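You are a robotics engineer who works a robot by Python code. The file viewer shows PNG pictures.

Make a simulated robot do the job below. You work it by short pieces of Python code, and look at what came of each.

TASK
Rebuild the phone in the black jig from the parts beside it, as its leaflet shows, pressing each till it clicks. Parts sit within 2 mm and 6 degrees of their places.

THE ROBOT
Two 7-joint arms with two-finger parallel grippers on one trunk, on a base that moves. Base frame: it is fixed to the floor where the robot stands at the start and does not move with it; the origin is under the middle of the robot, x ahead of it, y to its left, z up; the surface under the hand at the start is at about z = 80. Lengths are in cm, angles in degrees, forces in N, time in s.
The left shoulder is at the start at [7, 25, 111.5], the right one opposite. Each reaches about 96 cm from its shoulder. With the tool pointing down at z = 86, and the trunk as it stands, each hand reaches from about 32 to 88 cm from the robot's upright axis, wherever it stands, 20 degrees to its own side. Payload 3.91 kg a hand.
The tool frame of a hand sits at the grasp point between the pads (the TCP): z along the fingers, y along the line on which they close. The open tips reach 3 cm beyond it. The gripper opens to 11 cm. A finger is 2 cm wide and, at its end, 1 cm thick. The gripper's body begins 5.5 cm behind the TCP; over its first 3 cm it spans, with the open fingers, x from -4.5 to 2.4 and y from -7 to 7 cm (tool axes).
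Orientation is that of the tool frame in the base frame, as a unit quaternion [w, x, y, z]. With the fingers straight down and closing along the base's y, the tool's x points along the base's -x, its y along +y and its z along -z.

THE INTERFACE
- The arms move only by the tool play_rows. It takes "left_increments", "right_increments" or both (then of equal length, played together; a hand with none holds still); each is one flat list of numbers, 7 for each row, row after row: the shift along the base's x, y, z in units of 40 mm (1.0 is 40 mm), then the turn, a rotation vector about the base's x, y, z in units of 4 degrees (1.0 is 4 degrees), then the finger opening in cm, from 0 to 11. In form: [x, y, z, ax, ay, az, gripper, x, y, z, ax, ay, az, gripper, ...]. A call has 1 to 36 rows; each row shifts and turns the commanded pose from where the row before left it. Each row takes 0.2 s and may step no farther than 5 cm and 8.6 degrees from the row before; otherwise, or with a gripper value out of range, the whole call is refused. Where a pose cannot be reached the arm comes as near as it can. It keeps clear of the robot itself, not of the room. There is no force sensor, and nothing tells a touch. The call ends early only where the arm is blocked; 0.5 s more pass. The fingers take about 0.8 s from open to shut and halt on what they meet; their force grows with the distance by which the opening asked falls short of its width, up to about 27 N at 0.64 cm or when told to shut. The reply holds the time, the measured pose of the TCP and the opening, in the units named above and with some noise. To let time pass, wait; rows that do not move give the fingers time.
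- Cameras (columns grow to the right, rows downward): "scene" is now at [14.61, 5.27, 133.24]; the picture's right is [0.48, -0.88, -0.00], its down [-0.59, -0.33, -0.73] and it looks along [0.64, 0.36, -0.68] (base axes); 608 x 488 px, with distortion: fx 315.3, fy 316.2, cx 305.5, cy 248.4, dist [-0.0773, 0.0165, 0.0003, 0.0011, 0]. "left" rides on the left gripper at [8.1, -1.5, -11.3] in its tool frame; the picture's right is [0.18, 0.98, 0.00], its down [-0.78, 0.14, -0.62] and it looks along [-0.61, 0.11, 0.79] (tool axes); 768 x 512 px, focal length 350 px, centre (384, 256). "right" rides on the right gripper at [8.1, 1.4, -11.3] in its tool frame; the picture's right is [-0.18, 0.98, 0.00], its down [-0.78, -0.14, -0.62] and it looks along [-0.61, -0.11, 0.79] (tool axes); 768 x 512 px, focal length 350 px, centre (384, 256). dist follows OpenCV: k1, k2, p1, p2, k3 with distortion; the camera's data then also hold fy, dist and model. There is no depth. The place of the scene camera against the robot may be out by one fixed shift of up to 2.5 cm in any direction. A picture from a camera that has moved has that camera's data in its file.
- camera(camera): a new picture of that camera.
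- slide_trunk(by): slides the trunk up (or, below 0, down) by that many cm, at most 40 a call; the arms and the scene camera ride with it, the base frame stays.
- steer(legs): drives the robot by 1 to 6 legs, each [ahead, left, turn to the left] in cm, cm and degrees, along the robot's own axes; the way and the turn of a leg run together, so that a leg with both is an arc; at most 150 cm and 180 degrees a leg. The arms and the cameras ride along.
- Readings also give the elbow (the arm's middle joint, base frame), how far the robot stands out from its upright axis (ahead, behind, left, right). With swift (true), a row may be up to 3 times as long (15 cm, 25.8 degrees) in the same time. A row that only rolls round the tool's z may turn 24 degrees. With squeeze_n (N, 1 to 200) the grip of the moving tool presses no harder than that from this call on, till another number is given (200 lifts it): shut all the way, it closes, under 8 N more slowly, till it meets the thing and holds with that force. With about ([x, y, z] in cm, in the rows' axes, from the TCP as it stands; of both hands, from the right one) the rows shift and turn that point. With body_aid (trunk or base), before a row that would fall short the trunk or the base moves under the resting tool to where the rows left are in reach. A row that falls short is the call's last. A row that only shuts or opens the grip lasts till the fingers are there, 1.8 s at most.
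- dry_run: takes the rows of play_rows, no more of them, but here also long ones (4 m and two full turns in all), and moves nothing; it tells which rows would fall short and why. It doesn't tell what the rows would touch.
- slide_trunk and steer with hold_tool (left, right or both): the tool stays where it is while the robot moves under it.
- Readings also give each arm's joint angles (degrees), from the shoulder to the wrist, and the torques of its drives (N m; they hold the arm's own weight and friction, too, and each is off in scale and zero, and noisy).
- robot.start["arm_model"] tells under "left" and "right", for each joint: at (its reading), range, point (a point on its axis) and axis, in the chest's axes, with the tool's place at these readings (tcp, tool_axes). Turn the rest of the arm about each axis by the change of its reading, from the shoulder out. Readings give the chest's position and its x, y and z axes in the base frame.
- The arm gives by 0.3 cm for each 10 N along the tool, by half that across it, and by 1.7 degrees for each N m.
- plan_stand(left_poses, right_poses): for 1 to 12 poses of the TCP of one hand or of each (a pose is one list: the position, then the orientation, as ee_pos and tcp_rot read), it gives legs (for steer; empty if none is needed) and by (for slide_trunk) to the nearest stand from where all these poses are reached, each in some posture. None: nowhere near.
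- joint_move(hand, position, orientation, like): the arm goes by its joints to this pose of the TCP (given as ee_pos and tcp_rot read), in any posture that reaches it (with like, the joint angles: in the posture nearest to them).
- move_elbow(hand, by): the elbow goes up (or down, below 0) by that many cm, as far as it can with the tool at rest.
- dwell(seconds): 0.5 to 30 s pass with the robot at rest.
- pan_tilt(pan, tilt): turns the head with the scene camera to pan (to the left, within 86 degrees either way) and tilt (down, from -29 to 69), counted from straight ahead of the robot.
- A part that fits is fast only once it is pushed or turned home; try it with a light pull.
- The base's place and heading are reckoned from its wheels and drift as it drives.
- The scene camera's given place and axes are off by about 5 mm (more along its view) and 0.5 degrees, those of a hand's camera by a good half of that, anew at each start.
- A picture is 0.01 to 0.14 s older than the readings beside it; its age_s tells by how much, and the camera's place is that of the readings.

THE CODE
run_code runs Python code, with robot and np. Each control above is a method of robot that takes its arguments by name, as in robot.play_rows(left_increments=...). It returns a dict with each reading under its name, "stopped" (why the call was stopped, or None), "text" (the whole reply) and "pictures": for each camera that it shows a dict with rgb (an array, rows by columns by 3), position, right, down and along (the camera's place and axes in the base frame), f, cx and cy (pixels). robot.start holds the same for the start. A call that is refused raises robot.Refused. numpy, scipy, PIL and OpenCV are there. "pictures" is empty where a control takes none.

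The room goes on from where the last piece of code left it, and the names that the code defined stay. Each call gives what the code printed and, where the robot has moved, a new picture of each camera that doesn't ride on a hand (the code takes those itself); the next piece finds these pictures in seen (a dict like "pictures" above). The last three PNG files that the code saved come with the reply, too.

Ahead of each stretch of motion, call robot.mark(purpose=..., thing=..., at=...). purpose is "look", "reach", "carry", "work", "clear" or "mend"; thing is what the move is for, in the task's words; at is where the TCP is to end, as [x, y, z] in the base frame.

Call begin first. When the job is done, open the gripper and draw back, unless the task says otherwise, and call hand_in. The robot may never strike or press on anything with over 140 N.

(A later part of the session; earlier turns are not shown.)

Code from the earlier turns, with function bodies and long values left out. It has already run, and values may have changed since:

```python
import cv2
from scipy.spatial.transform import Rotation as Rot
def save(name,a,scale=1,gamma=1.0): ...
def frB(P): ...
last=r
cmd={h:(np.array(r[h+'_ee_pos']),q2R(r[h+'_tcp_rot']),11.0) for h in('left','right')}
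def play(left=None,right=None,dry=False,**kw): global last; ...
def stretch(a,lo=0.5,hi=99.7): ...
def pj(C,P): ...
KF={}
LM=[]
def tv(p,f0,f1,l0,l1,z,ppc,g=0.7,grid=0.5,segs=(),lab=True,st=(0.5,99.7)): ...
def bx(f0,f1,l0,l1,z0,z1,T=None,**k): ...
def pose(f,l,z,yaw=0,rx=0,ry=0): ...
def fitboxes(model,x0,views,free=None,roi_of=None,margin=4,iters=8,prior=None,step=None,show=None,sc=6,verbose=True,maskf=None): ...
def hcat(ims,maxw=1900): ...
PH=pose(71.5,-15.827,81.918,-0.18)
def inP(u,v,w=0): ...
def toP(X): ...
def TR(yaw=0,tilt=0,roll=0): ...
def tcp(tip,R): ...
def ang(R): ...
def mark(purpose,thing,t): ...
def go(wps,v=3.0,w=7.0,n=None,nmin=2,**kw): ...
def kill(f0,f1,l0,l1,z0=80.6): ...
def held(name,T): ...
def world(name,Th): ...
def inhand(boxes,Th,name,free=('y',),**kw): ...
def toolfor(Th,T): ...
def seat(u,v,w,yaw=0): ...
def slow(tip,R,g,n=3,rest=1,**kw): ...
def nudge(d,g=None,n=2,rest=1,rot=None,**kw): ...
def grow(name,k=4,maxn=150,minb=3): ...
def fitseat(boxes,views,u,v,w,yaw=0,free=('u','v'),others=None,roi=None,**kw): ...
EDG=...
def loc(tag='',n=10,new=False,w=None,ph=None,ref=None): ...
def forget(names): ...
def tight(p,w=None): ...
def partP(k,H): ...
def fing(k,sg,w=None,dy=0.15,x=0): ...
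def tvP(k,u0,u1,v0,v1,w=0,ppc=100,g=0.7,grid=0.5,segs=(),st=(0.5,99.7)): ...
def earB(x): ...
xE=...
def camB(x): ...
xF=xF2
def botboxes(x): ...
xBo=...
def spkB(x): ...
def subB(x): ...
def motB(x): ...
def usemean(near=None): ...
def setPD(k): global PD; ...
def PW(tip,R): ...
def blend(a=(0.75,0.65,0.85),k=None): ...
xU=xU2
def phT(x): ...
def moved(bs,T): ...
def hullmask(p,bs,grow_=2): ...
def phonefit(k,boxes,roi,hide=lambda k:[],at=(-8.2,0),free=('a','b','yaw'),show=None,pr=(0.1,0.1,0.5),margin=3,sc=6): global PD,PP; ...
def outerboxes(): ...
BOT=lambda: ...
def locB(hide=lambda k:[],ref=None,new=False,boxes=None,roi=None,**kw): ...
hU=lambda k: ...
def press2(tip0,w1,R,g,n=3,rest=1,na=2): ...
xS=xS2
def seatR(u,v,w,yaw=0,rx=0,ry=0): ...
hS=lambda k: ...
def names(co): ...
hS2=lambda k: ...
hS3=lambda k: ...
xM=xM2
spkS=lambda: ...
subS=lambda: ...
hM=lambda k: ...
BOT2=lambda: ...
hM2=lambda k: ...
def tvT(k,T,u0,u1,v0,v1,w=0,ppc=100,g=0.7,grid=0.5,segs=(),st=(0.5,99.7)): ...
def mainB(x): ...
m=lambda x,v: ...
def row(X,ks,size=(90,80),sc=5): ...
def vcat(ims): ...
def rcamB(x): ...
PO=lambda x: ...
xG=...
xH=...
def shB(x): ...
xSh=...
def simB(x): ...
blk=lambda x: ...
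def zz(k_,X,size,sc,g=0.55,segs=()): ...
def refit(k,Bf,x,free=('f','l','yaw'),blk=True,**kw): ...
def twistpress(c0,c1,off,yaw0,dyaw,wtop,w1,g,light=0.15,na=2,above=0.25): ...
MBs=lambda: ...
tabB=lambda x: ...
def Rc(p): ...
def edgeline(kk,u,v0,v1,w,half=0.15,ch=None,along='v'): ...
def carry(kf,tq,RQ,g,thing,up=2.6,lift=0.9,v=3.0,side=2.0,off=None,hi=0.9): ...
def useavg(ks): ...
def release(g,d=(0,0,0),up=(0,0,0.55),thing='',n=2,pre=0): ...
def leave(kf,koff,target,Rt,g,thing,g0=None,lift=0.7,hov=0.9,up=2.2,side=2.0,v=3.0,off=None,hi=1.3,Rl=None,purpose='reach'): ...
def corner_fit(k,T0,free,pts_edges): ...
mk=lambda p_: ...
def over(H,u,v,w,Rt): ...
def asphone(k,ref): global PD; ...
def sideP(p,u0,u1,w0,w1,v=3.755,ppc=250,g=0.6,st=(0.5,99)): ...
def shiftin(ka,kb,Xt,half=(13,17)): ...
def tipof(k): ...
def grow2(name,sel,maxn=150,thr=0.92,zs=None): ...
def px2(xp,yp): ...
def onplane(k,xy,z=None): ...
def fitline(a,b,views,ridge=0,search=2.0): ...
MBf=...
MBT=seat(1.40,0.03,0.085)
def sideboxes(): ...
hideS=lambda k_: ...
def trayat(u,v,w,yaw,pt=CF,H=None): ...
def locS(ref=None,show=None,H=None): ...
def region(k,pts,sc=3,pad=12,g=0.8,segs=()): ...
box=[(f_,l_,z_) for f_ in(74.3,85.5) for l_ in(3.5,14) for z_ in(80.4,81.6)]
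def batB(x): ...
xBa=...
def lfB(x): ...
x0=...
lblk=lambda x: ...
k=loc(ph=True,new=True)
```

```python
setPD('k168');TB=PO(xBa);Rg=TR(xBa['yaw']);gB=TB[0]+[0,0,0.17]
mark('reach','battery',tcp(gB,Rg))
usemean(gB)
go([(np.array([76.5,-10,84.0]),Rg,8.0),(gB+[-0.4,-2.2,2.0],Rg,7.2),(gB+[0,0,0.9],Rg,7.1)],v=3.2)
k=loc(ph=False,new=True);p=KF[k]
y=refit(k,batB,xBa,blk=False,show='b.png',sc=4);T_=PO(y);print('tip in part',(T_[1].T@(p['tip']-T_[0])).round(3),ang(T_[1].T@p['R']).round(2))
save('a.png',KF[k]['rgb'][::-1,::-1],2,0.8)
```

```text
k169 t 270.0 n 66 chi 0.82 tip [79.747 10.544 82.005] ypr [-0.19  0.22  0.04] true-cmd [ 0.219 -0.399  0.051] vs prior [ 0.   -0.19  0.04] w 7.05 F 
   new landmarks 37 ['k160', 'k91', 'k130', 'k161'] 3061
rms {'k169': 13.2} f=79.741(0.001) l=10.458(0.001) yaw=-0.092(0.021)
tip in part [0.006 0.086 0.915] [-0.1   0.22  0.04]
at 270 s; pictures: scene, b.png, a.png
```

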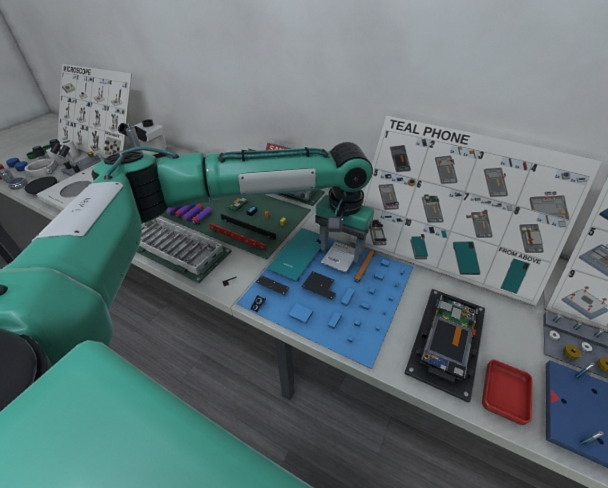

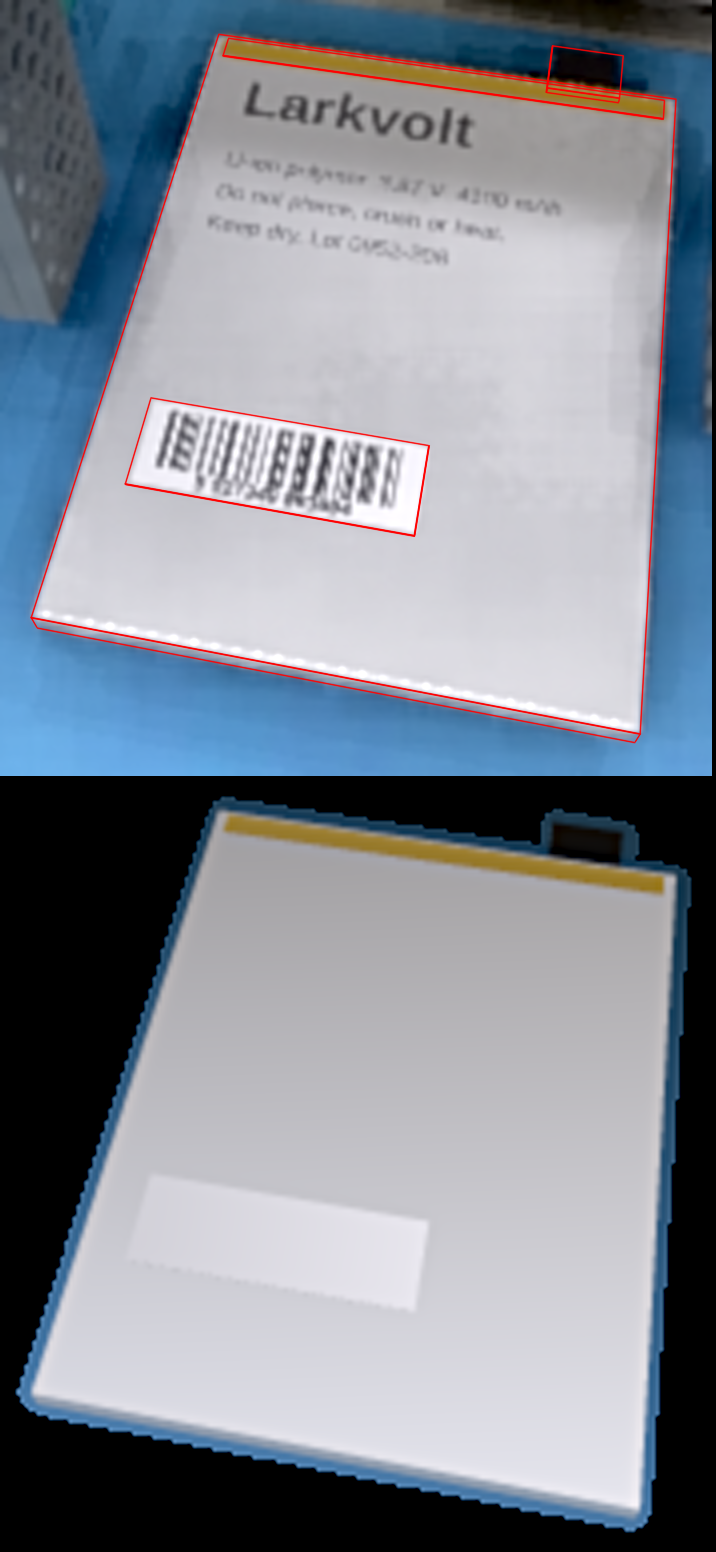

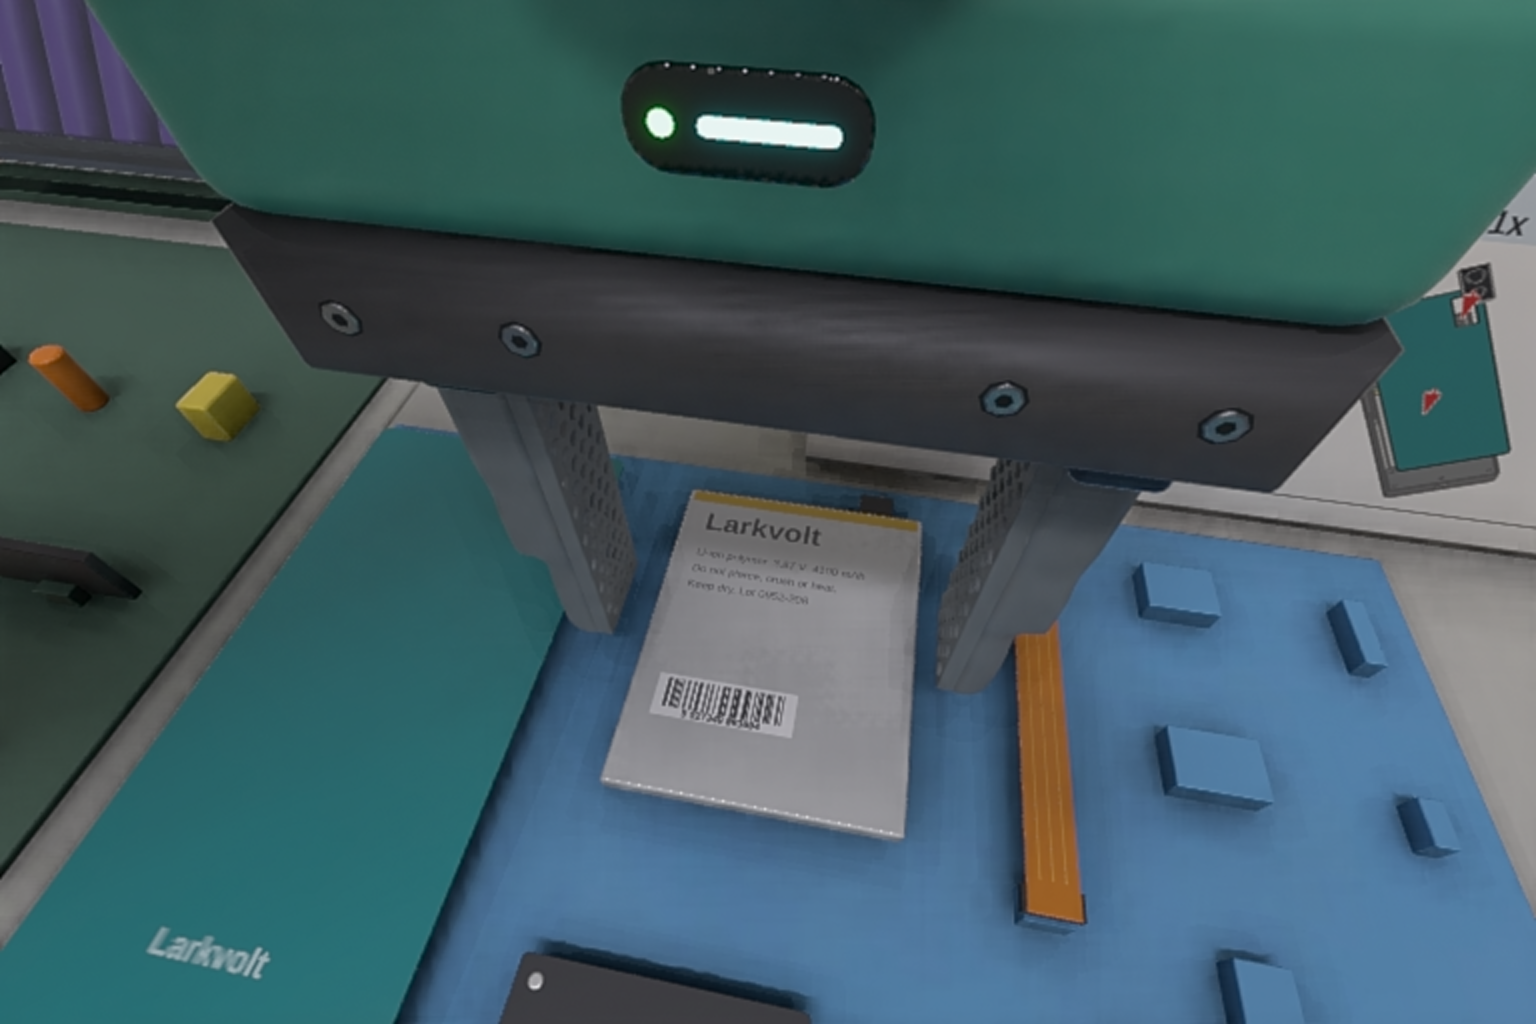

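```python
blend();Rg=TR(-0.15);gB=np.array([79.742,10.455,81.09+0.15]);slow(gB,Rg,6.9,n=3,rest=1)
k=loc(ph=False);p=KF[k]
xBa=fitboxes(lambda x,v:batB(x)(PO(x)),xBa,['k169',k,'k100','k91','k159'],free=[a for a in xBa if a!='z'],iters=6,margin=3,maskf=tight)
y=refit(k,batB,xBa,blk=False);T_=PO(y);print('tip in part',(T_[1].T@(p['tip']-T_[0])).round(3),ang(T_[1].T@p['R']).round(2))
```

```text
k170 t 270.9 n 80 chi 0.77 tip [79.75  10.366 81.281] ypr [-0.18  0.09  0.13] true-cmd [ 0.224 -0.523  0.111] vs prior [-0.06 -0.14 -0.06] w 6.9 F 
rms {'k169': 13.1, 'k170': 13.5, 'k100': 13.6, 'k91': 10.2, 'k159': 9.3} f=79.745(0.001) l=10.449(0.001) yaw=-0.230(0.008) L=7.917(0.001) W=6.210(0.001) H=0.344(0.001) y0=3.587(0.002) y1=3.920(0.002) yw=2.994(0.004) b0=-2.415(0.003) b1=-1.386(0.002) bv0=-0.632(0.002) bv1=2.550(0.005) t1=4.723(0.011) tv0=-2.352(0.006) tv1=-1.421(0.007) tz=0.180(0.010)
rms {'k170': 13.5} f=79.742(0.001) l=10.458(0.001) yaw=-0.138(0.021)
tip in part [ 0.008 -0.092  0.191] [-0.04  0.09  0.13]
at 271 s; pictures: scene
```

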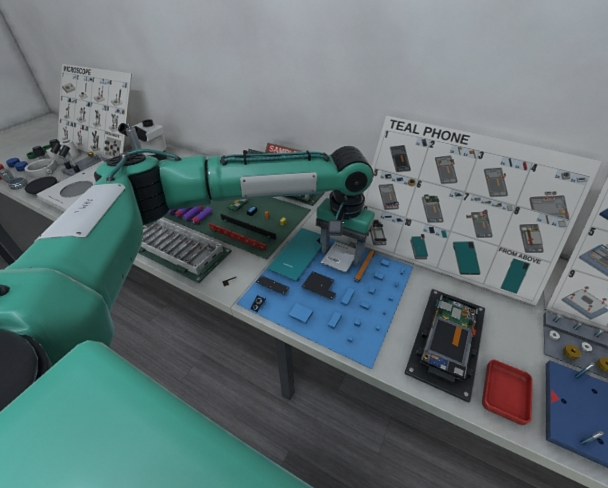

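```python
c=cmd['left'];p_=c[0]+frB(np.array([0,0.07,-0.04]))
play([(p_,c[1],6.9),(p_,c[1],5.5)],squeeze_n=18)
k=loc(ph=False);p=KF[k]
y=refit(k,batB,xBa,blk=False,free=('f','l','z','yaw','rx','ry'));T_=PO(y);print('tip in part',(T_[1].T@(p['tip']-T_[0])).round(3),ang(T_[1].T@p['R']).round(2))
y=refit(k,batB,xBa,blk=False);T_=PO(y);print('tip in part',(T_[1].T@(p['tip']-T_[0])).round(3),ang(T_[1].T@p['R']).round(2))
y=refit('k170',batB,xBa,blk=False,free=('f','l','z','yaw','rx','ry'))
```

```text
k171 t 271.8 n 74 chi 0.83 tip [79.692 10.46  81.248] ypr [-0.24 -0.68 -0.19] true-cmd [ 0.207 -0.482  0.118] vs prior [-0.02 -0.07  0.02] w 6.21 F 
rms {'k171': 13.7} f=79.739(0.002) l=10.449(0.001) z=81.100(0.003) yaw=-0.142(0.022) rx=-0.013(0.061) ry=0.157(0.038)
tip in part [-0.047  0.011  0.148] [-0.09 -0.53 -0.18]
rms {'k171': 13.7} f=79.742(0.001) l=10.450(0.001) yaw=-0.147(0.020)
tip in part [-0.049  0.011  0.158] [-0.09 -0.68 -0.19]
rms {'k170': 13.5} f=79.763(0.002) l=10.460(0.001) z=81.049(0.004) yaw=-0.131(0.024) rx=0.126(0.069) ry=-0.182(0.042)
at 272 s; pictures: scene
```

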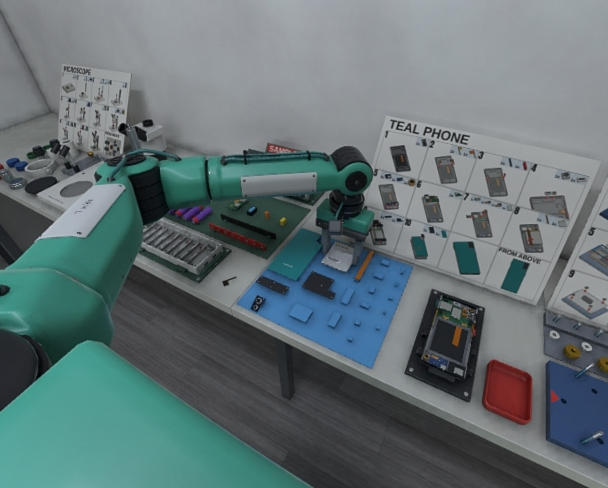

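```python
HBa=held('k171',pose(79.741,10.45,81.093,-0.145,0,0.06));print(HBa[0].round(3))
kill(75.5,84.6,7.1,13.8,81.0)
EDGkeep=dict(EDG);EDG.clear()
nk=0
for l in LM:
    q=toP(l['X'])
    if l['alive'] and -6.85<q[0]<1.2 and abs(q[1])<3.15: l['alive']=False;nk+=1
print(nk)
SB=seat(-2.80,0,0)
tq,RQ=toolfor(HBa,seat(-2.80,0,0.95));print(toP(tq),ang(RQ))
carry('k171',tq,RQ,5.5,'battery',up=2.4,hi=0.9)
k=loc(ph=True)
print(partP(k,HBa))
HB2=inhand(batB(xBa),HBa,k,free=('x','y','z','yaw','rx','ry'),maskf=tight,iters=8,margin=2)
save('a.png',KF[k]['rgb'][::-1,::-1][190:512,220:560],4,0.7)
```

```text
[-0.051 -0.01   3.155]
268
[-2.84888705  0.01033898  1.1050218 ] [-0.27098999 -0.62464649 -0.19200762]
k172 t 275.0 n 289 chi 1.26 tip [ 68.745 -15.761  82.911] ypr [-0.63 -0.82 -0.12] true-cmd [ 0.299 -0.4    0.078] vs prior [0.08 0.06 0.04] w 6.21 F 
   phone: n 0 0 chi 0.00 tip in P [-2.753  0.062  1.119] ypr [-0.83 -0.96 -0.02] | frame shift [-0.     0.003 -0.119] rot [-0.1  -0.14  0.2 ] rise at tip -0.126
(array([-2.705,  0.052,  0.964]), array([-0.56,  0.34,  0.17]))
rms {'k172p': 16.2} x=0.010(0.003) y=-0.001(0.001) z=-0.028(0.004) yaw=0.024(0.025) rx=0.126(0.079) ry=0.270(0.046)
at 275 s; pictures: scene, a.png
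```

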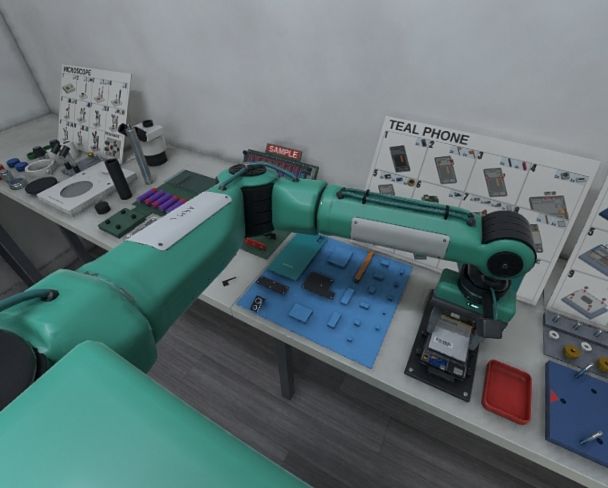

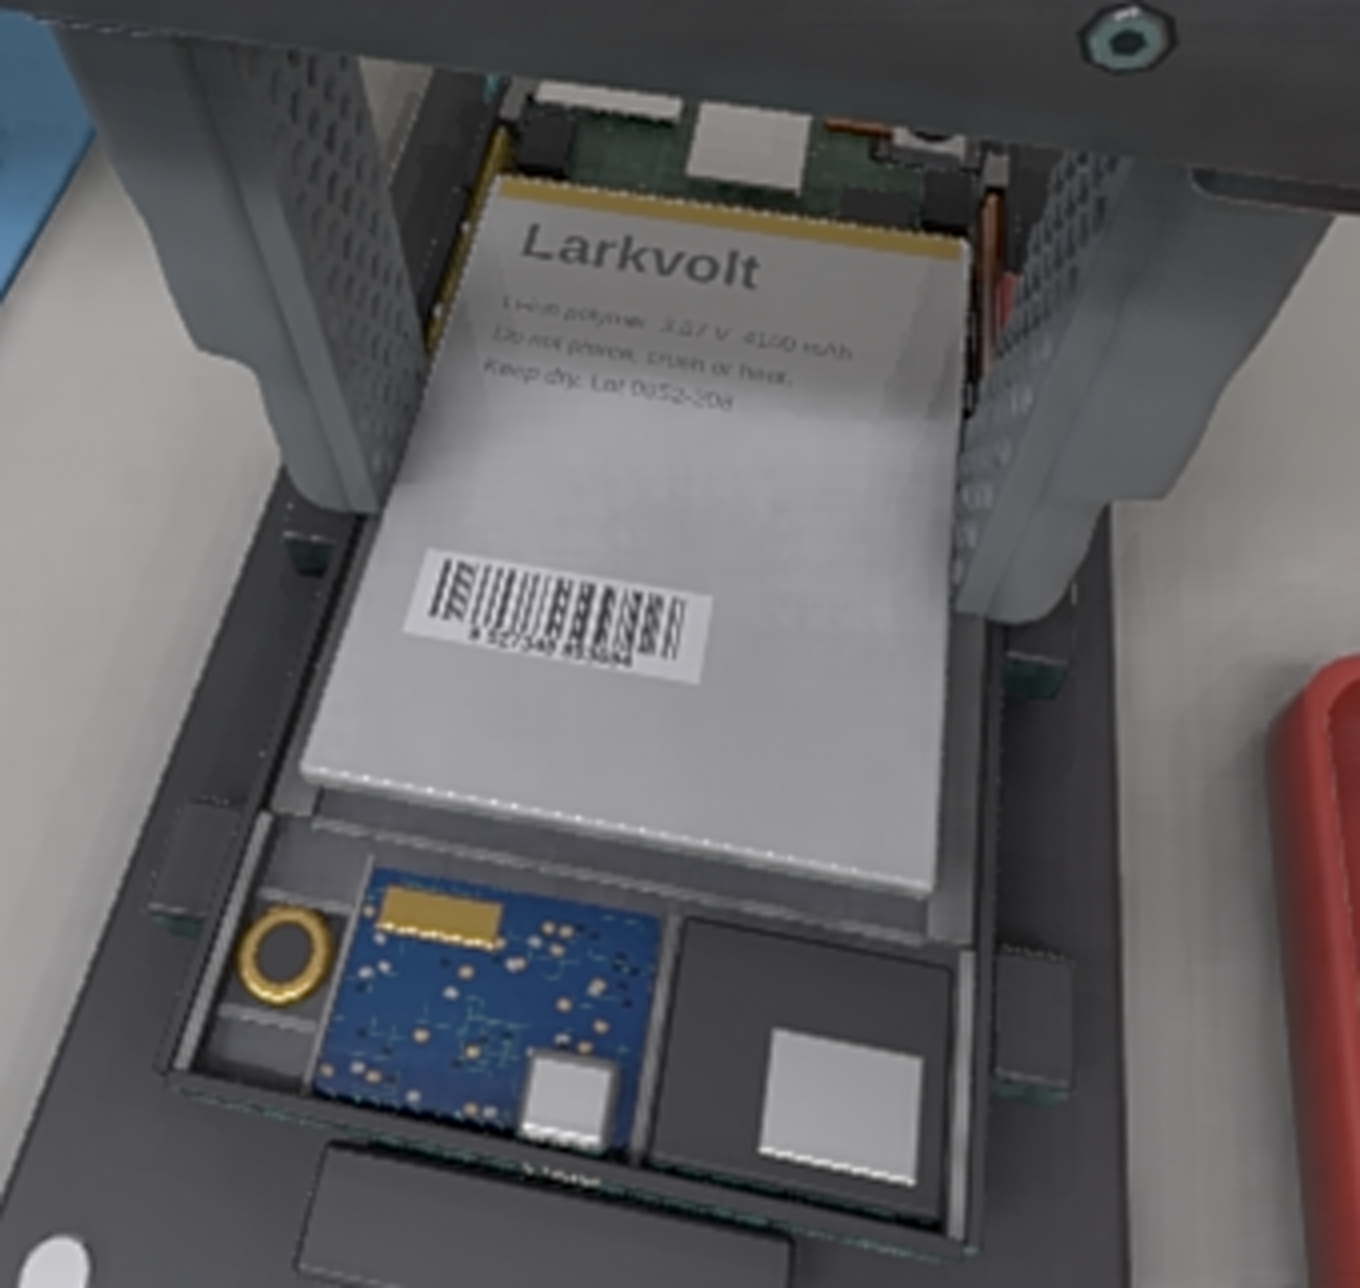

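```python
def regroup(groups):
    o=[];n=0
    for bs in groups:
        mp={}
        for i,b in enumerate(bs):
            g=b.get('g',i)
            if g not in mp: mp[g]=n;n+=1
            o.append(dict(b,g=mp[g]))
    return o
PARTS=dict(sub=subB(xU)(seat(-8.163,0.905,0.098,1.2)),spk=spkB(xS)(seat(-8.165,-2.125,0,0.18)),mot=motB(xM)(seat(-8.15,2.98,0)),main=mainB(MBf)(MBT),shield=shB(xSh)(seat(3.565,0,0.195)),
   big=rcamB(xG)(seat(5.365,-2.525,0.01,-4.3)),small=rcamB(xH)(seat(3.944,-2.525,0.005,-1.6)),ear=earB(xE)(seat(5.95,0.3,0)),fcam=camB(xF)(seat(5.952,-1.092,0)))
def fullboxes():
    fr_=[bx(-6.4,6.47,-3.625,3.625,-.1,0,PH,g=0),bx(1.223,1.325,-3.16,3.16,0,.12,PH,g=1),bx(-2,6.6,3.625,3.755,-.3,.57,PH,g=2),bx(-2,6.6,-3.755,-3.625,-.3,.57,PH,g=3),bx(6.47,6.6,-3.755,3.755,-.3,.57,PH,g=4)]+[bx(a,b,s*3.33,s*3.625,0,.46,PH,g=5+i*2+(s>0)) for i,(a,b) in enumerate(((2.872,3.437),(5.136,6.47))) for s in(1,-1)]
    return regroup([botboxes(xBo),fr_]+list(PARTS.values()))
ROIF=[bx(-9.2,-6.5,-3.6,3.6,0.2,0.5,PH),bx(1.4,6.3,-3.1,3.1,0.2,0.45,PH)]
def locF(hide=lambda k:[],ref=None,show=None,free=('a','b','yaw'),new=False,roi=None,k=None,at=(-2.8,0)):
    if k is None:
        k=loc(ph=False,ref=ref)
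        if new: C_=KF[k]['C'];grow(k);KF[k]['C']=C_
    forget([k+'p']);KF.pop(k+'p',None)
    return phonefit(k,fullboxes(),roi or ROIF,hide=hide,at=at,free=free,show=show,pr=(0.2,0.2,1.0),margin=1,sc=4)
hideB=lambda k_:batB(xBa)(world(k_,HBa))
PP=dict(du=0.02,dv=-0.015,yaw=-0.43)
kp=locF(hideB,k='k172',show='a.png');print(partP(kp,HBa))
kp=locF(hideB,k='k172',free=('a','b','yaw','c'));print(partP(kp,HBa))
```

```text
rms {'k172': 11.3} a=-0.010(0.001) b=-0.002(0.001) yaw=-0.507(0.010)
   phonefit {'du': 0.01, 'dv': -0.021, 'yaw': -0.507} tip in P [-2.766  0.054  0.993] [-0.12 -0.82 -0.12]
(array([-2.718,  0.044,  0.838]), array([0.15, 0.2 , 0.07]))
rms {'k172': 11.4} a=-0.001(0.001) b=-0.001(0.001) yaw=-0.518(0.010) c=0.002(0.002)
   phonefit {'du': 0.008, 'dv': -0.022, 'yaw': -0.518} tip in P [-2.765  0.055  0.991] [-0.11 -0.82 -0.12]
(array([-2.716,  0.045,  0.836]), array([0.16, 0.2 , 0.07]))
at 275 s; pictures: a.png
```

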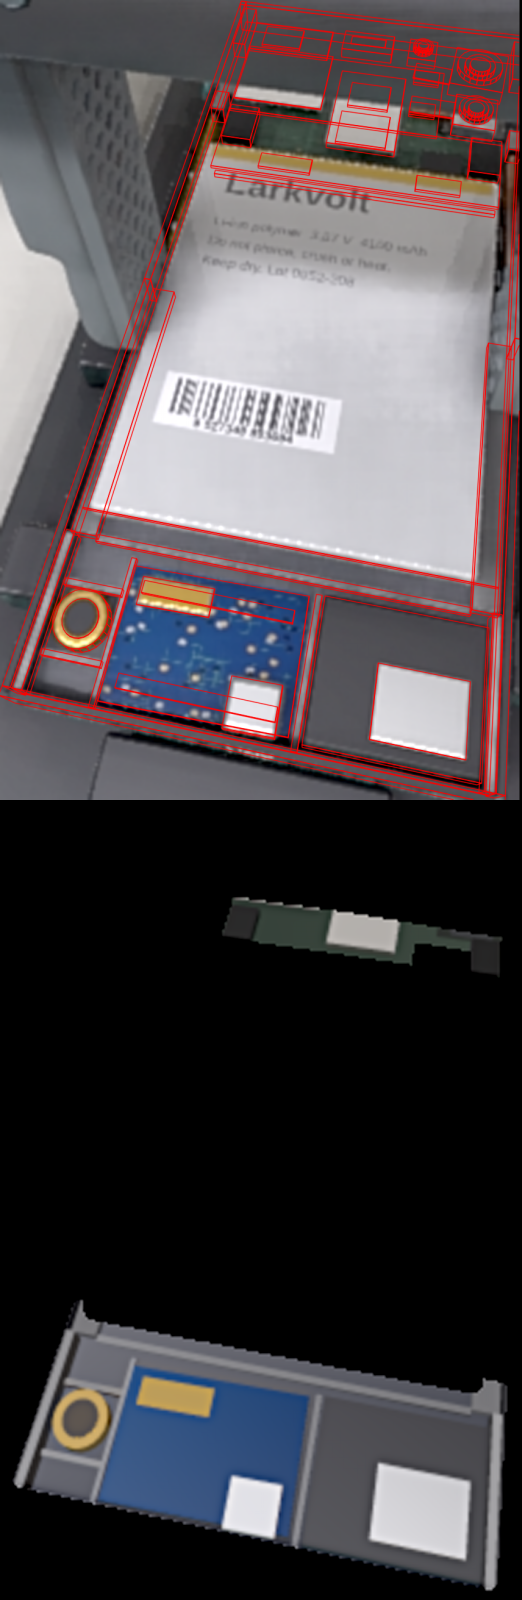

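```python
HBa=((HBa[0]+HB2[0])/2*[1,0.5,1],Rot.from_matrix([HBa[1],HB2[1]]).mean().as_matrix())
tq,RQ=toolfor(HBa,seat(-2.80,0,0.475));print(toP(tq),ang(RQ))
blend();slow(tq,RQ,5.5,n=3,rest=1)
k=locF(hideB,ref='k172');print(partP(k,HBa),fing(k,1,dy=0.55),fing(k,-1,dy=0.55))
```

```text
[-2.84428934  0.00545397  0.61586233] [-0.25893734 -0.48944965 -0.12913303]
k173 t 276.1 n 266 chi 1.26 tip [ 68.855 -15.822  82.598] ypr [-0.69 -0.27 -0.24] true-cmd [ 0.46  -0.42   0.158] vs prior [0.08 0.05 0.01] w 6.21 F [-0.5 -0.6  0.4]
rms {'k173': 11.6} a=0.002(0.000) b=0.003(0.001) yaw=-0.503(0.009)
   phonefit {'du': 0.011, 'dv': -0.019, 'yaw': -0.503} tip in P [-2.656 -0.008  0.68 ] [-0.19 -0.27 -0.24]
(array([-2.612, -0.014,  0.54 ]), array([ 0.07, -0.22, -0.11])) [-2.656  3.647  0.665] [-2.657 -3.663  0.695]
at 276 s; pictures: scene
```

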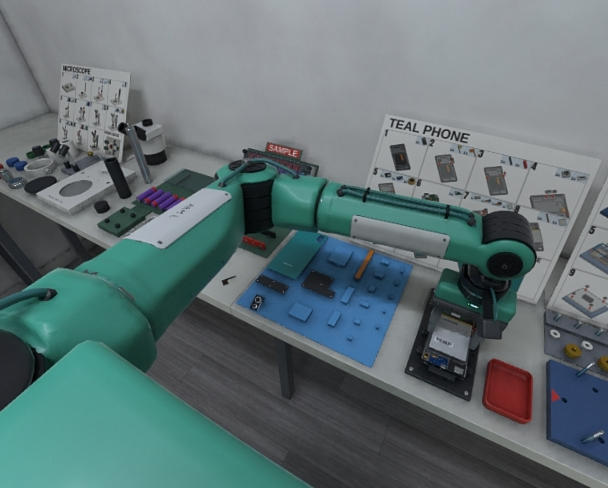

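```python
nudge([-0.135,0.015,-0.085],n=2,rest=1)
k=locF(hideB,ref='k172');print(partP(k,HBa),fing(k,1,dy=0.55),fing(k,-1,dy=0.55))
```

```text
k174 t 276.8 n 283 chi 1.27 tip [ 68.711 -15.787  82.504] ypr [-0.72 -0.24 -0.16] true-cmd [ 0.45  -0.403  0.149] vs prior [ 0.12 -0.07 -0.01] w 6.21 F [ 0.3 -0.1  0.9]
rms {'k174': 11.7} a=-0.019(0.001) b=-0.000(0.001) yaw=-0.350(0.009)
   phonefit {'du': -0.008, 'dv': -0.012, 'yaw': -0.35} tip in P [-2.781  0.026  0.586] [-0.37 -0.24 -0.16]
(array([-2.736,  0.021,  0.446]), array([-0.11, -0.25, -0.03])) [-2.769  3.681  0.576] [-2.793 -3.629  0.596]
at 277 s; pictures: scene
```

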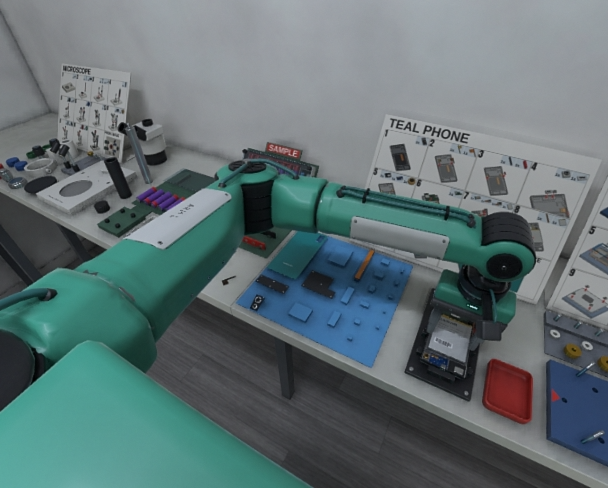

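```python
release(6.75,d=(-0.045,-0.012,0.025),up=(0,0.0,0.7),thing='battery',pre=1)
k=locF(lambda k_:batB(xBa)(seat(-2.8,0,0.15)),ref='k172')
xs=fitseat(batB(xBa),[k],-2.8,0,0.1,0,free=('u','v','w','yaw','rx','ry'),others=[],maskf=tight,show='b.png',sc=4,iters=10,margin=1)
save('a.png',KF[k]['rgb'][::-1,::-1][190:512,220:560],4,0.7)
```

```text
k175 t 278.6 n 297 chi 1.31 tip [ 68.583 -15.834  83.197] ypr [-0.7  -0.43  0.02] true-cmd [ 0.377 -0.448  0.117] vs prior [ 0.13  0.09 -0.03] w 6.75 F [-0.1 -0.9  0.2]
rms {'k175': 12.0} a=-0.007(0.001) b=0.015(0.001) yaw=-0.334(0.008)
   phonefit {'du': -0.015, 'dv': 0.004, 'yaw': -0.334} tip in P [-2.902 -0.037  1.279] [-0.37 -0.43  0.02]
rms {'k175p': 16.2} u=-2.733(0.004) v=-0.009(0.002) w=0.102(0.006) yaw=-0.111(0.036) rx=0.024(0.136) ry=-0.197(0.079)
at 279 s; pictures: scene, b.png, a.png
```

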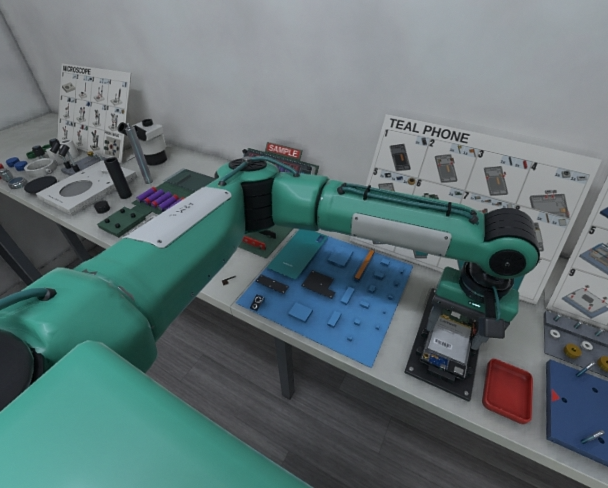

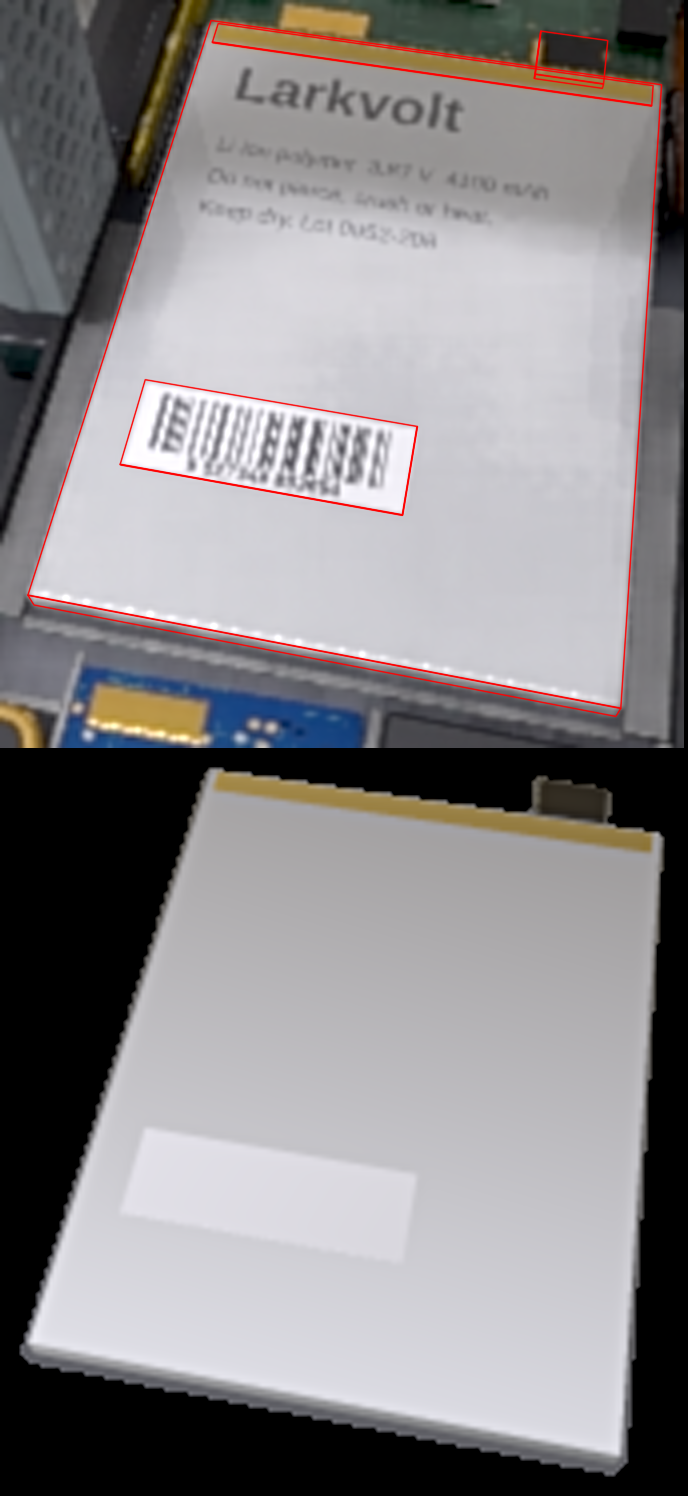

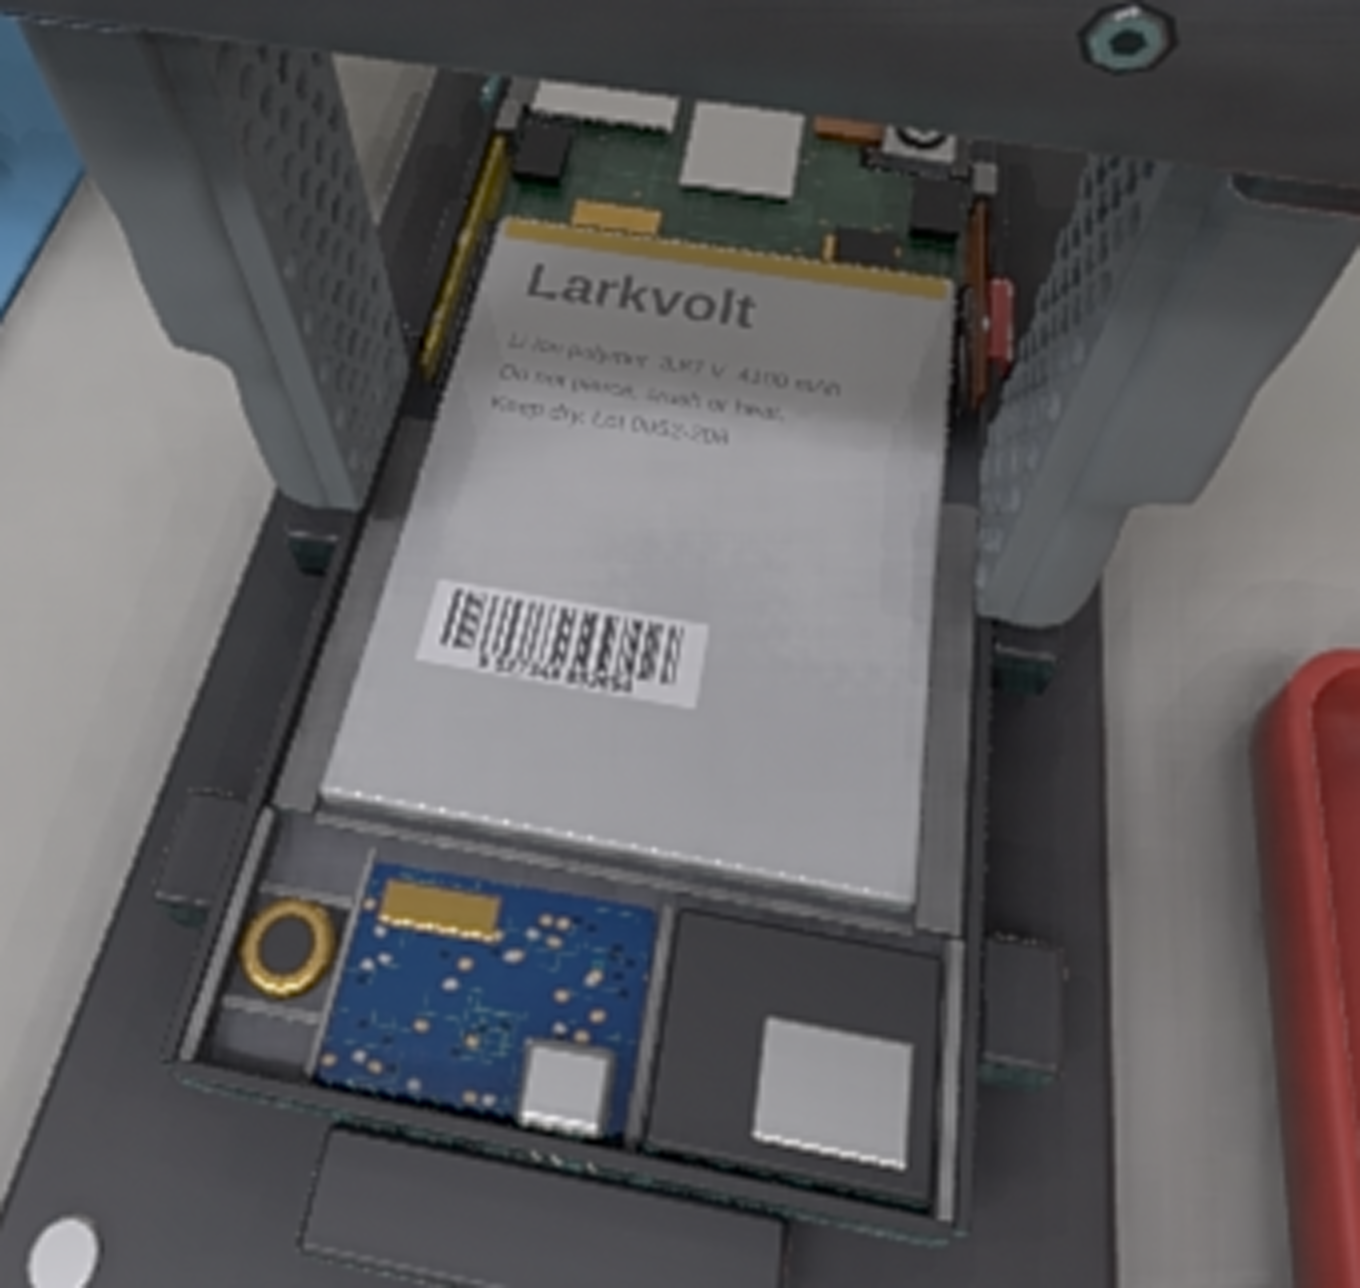

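```python
mark('work','battery',tcp(inP(-2.8,0,0.34),PH[1]@TR(0)))
blend()
twistpress((-2.72,0),(-2.81,0),(0,0),0,0,0.455,-0.2,0.3,light=0.12,na=4,above=0.35)
k=locF(lambda k_:batB(xBa)(seat(-2.8,0,0.1)),ref='k175');print(fing(k,1),fing(k,-1))
xs=fitseat(batB(xBa),[k],-2.8,0,0.03,0,free=('u','v','w','yaw','rx','ry'),others=[],maskf=tight,show='b.png',sc=4,iters=10,margin=1)
```

```text
k176 t 281.2 n 302 chi 1.43 tip [ 68.706 -15.771  82.292] ypr [-0.78 -0.01  0.02] true-cmd [ 0.374 -0.419  0.702] vs prior [0.12 0.04 0.04] w 2.0 F [-1.   2.1 12.1]
rms {'k176': 13.3} a=0.009(0.000) b=-0.025(0.001) yaw=-0.203(0.010)
   phonefit {'du': -0.006, 'dv': -0.015, 'yaw': -0.203} tip in P [-2.788  0.052  0.374] [-0.58 -0.01  0.02]
[-2.781  1.202  0.374] [-2.796 -1.098  0.374]
rms {'k176p': 18.9} u=-2.716(0.004) v=-0.012(0.004) w=-0.007(0.008) yaw=-0.266(0.081) rx=-0.412(0.249) ry=0.880(0.096)
at 282 s; pictures: scene, b.png
```

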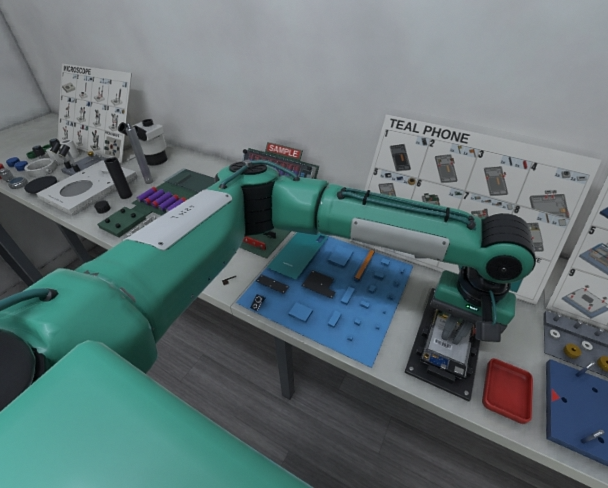

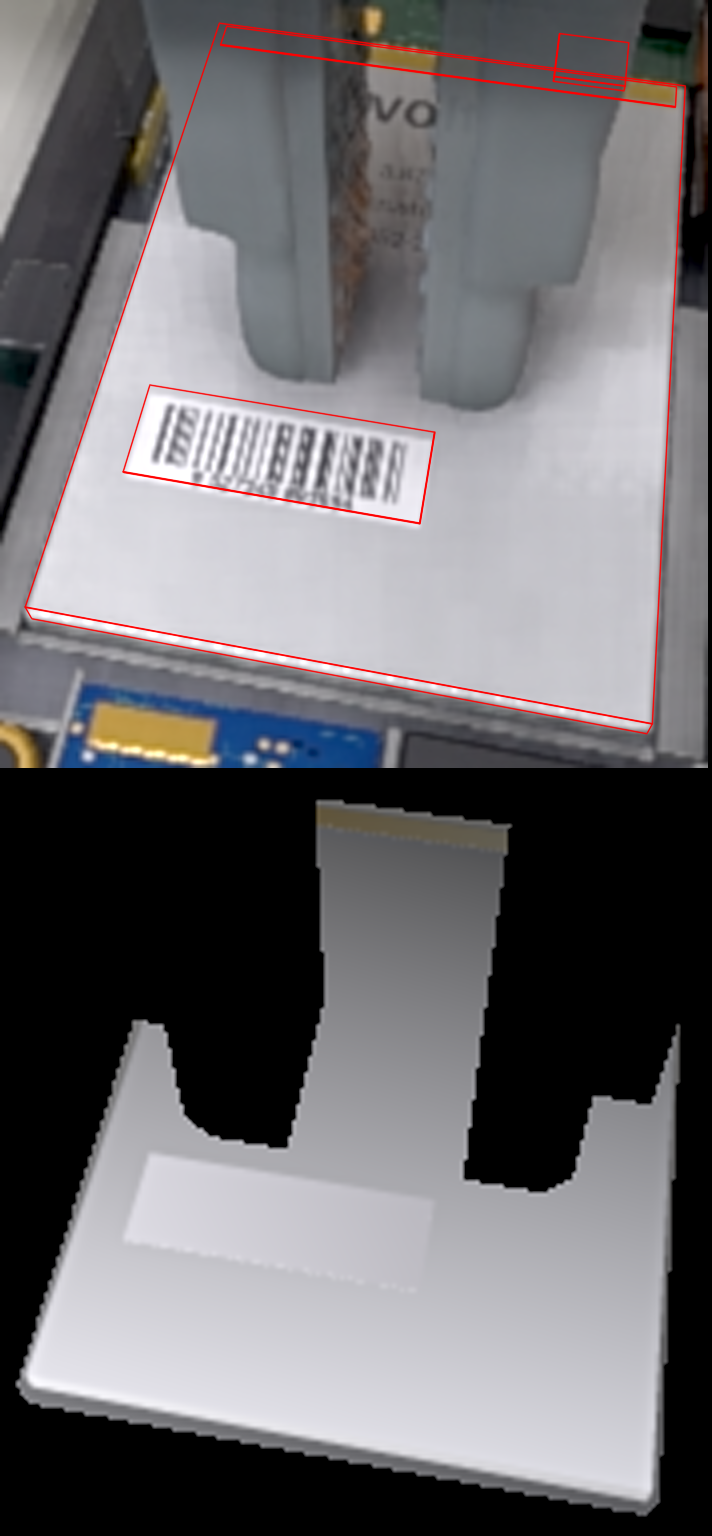

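```python
r_=robot.camera(camera='left');print(r_['left_width'],r_['time']);last['left_width']=r_['left_width']
k=locF(lambda k_:batB(xBa)(seat(-2.8,0,0.1)),ref='k175');print(fing(k,1),fing(k,-1))
xs=fitseat(batB(xBa),[k],-2.8,0,0.03,0,free=('u','v','w','yaw','rx','ry'),others=[],maskf=tight,show='b.png',sc=4,iters=14,margin=1)
save('a.png',hcat([tvP(kk,-7.5,2.5,-3.9,3.9,0.35,100) for kk in('k175p',k)]))
```

```text
Traceback (most recent call last):
  File "code283", line 1, in <module>
    r_=robot.camera(camera='left');print(r_['left_width'],r_['time']);last['left_width']=r_['left_width']
                                         ~~^^^^^^^^^^^^^^
KeyError: 'left_width'
at 282 s; pictures: none, as the robot has not moved
```

```python
print(r_.keys()); print(r_['text'][:600])
k=loc(ph=False,ref='k175',w=1.0)
save('a.png',KF[k]['rgb'][::-1,::-1][190:512,220:560],4,0.7)
```

```text
dict_keys(['stopped', 'text', 'taken', 'pictures'])
taken
k177 t 281.2 n 287 chi 1.41 tip [ 68.706 -15.77   82.292] ypr [-0.78 -0.    0.02] true-cmd [ 0.375 -0.418  0.701] vs prior [0.12 0.04 0.04] w 2.0 F [-1.   2.1 12.1]
at 282 s; pictures: a.png
```

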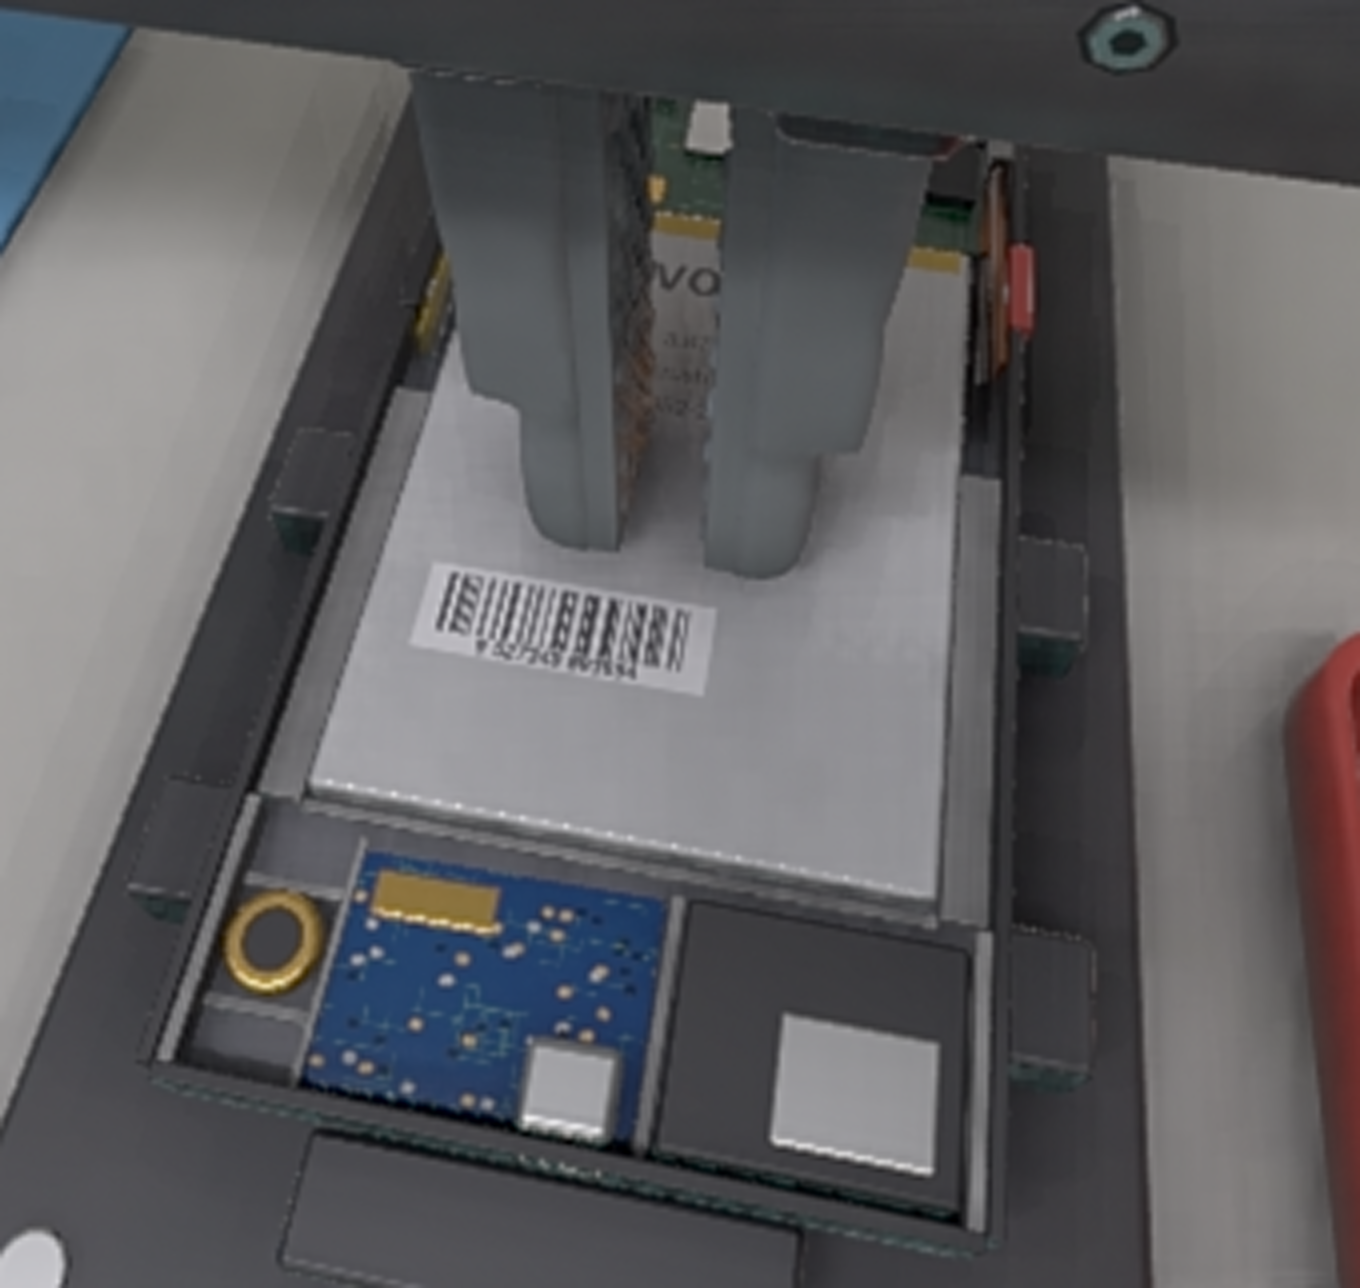

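```python
KF['k177']['w']=0.95
k=locF(lambda k_:batB(xBa)(seat(-2.8,0,0.1)),k='k177');print(fing(k,1),fing(k,-1))
xs=fitseat(batB(xBa),[k],-2.76,0,0.03,0,free=('u','v','w','yaw','rx','ry'),others=[],maskf=tight,show='b.png',sc=4,iters=14,margin=1)
save('a.png',hcat([tvP(kk,-7.5,2.5,-3.9,3.9,0.35,100) for kk in('k175p',k)]))
```

```text
rms {'k177': 12.9} a=-0.001(0.001) b=0.003(0.001) yaw=-0.189(0.010)
   phonefit {'du': -0.007, 'dv': -0.012, 'yaw': -0.189} tip in P [-2.787  0.05   0.374] [-0.59 -0.    0.02]
[-2.782  0.675  0.374] [-2.791 -0.575  0.374]
rms {'k177p': 18.9} u=-2.705(0.002) v=-0.008(0.002) w=-0.019(0.005) yaw=-0.159(0.037) rx=-0.130(0.128) ry=0.734(0.075)
at 282 s; pictures: b.png, a.png
```

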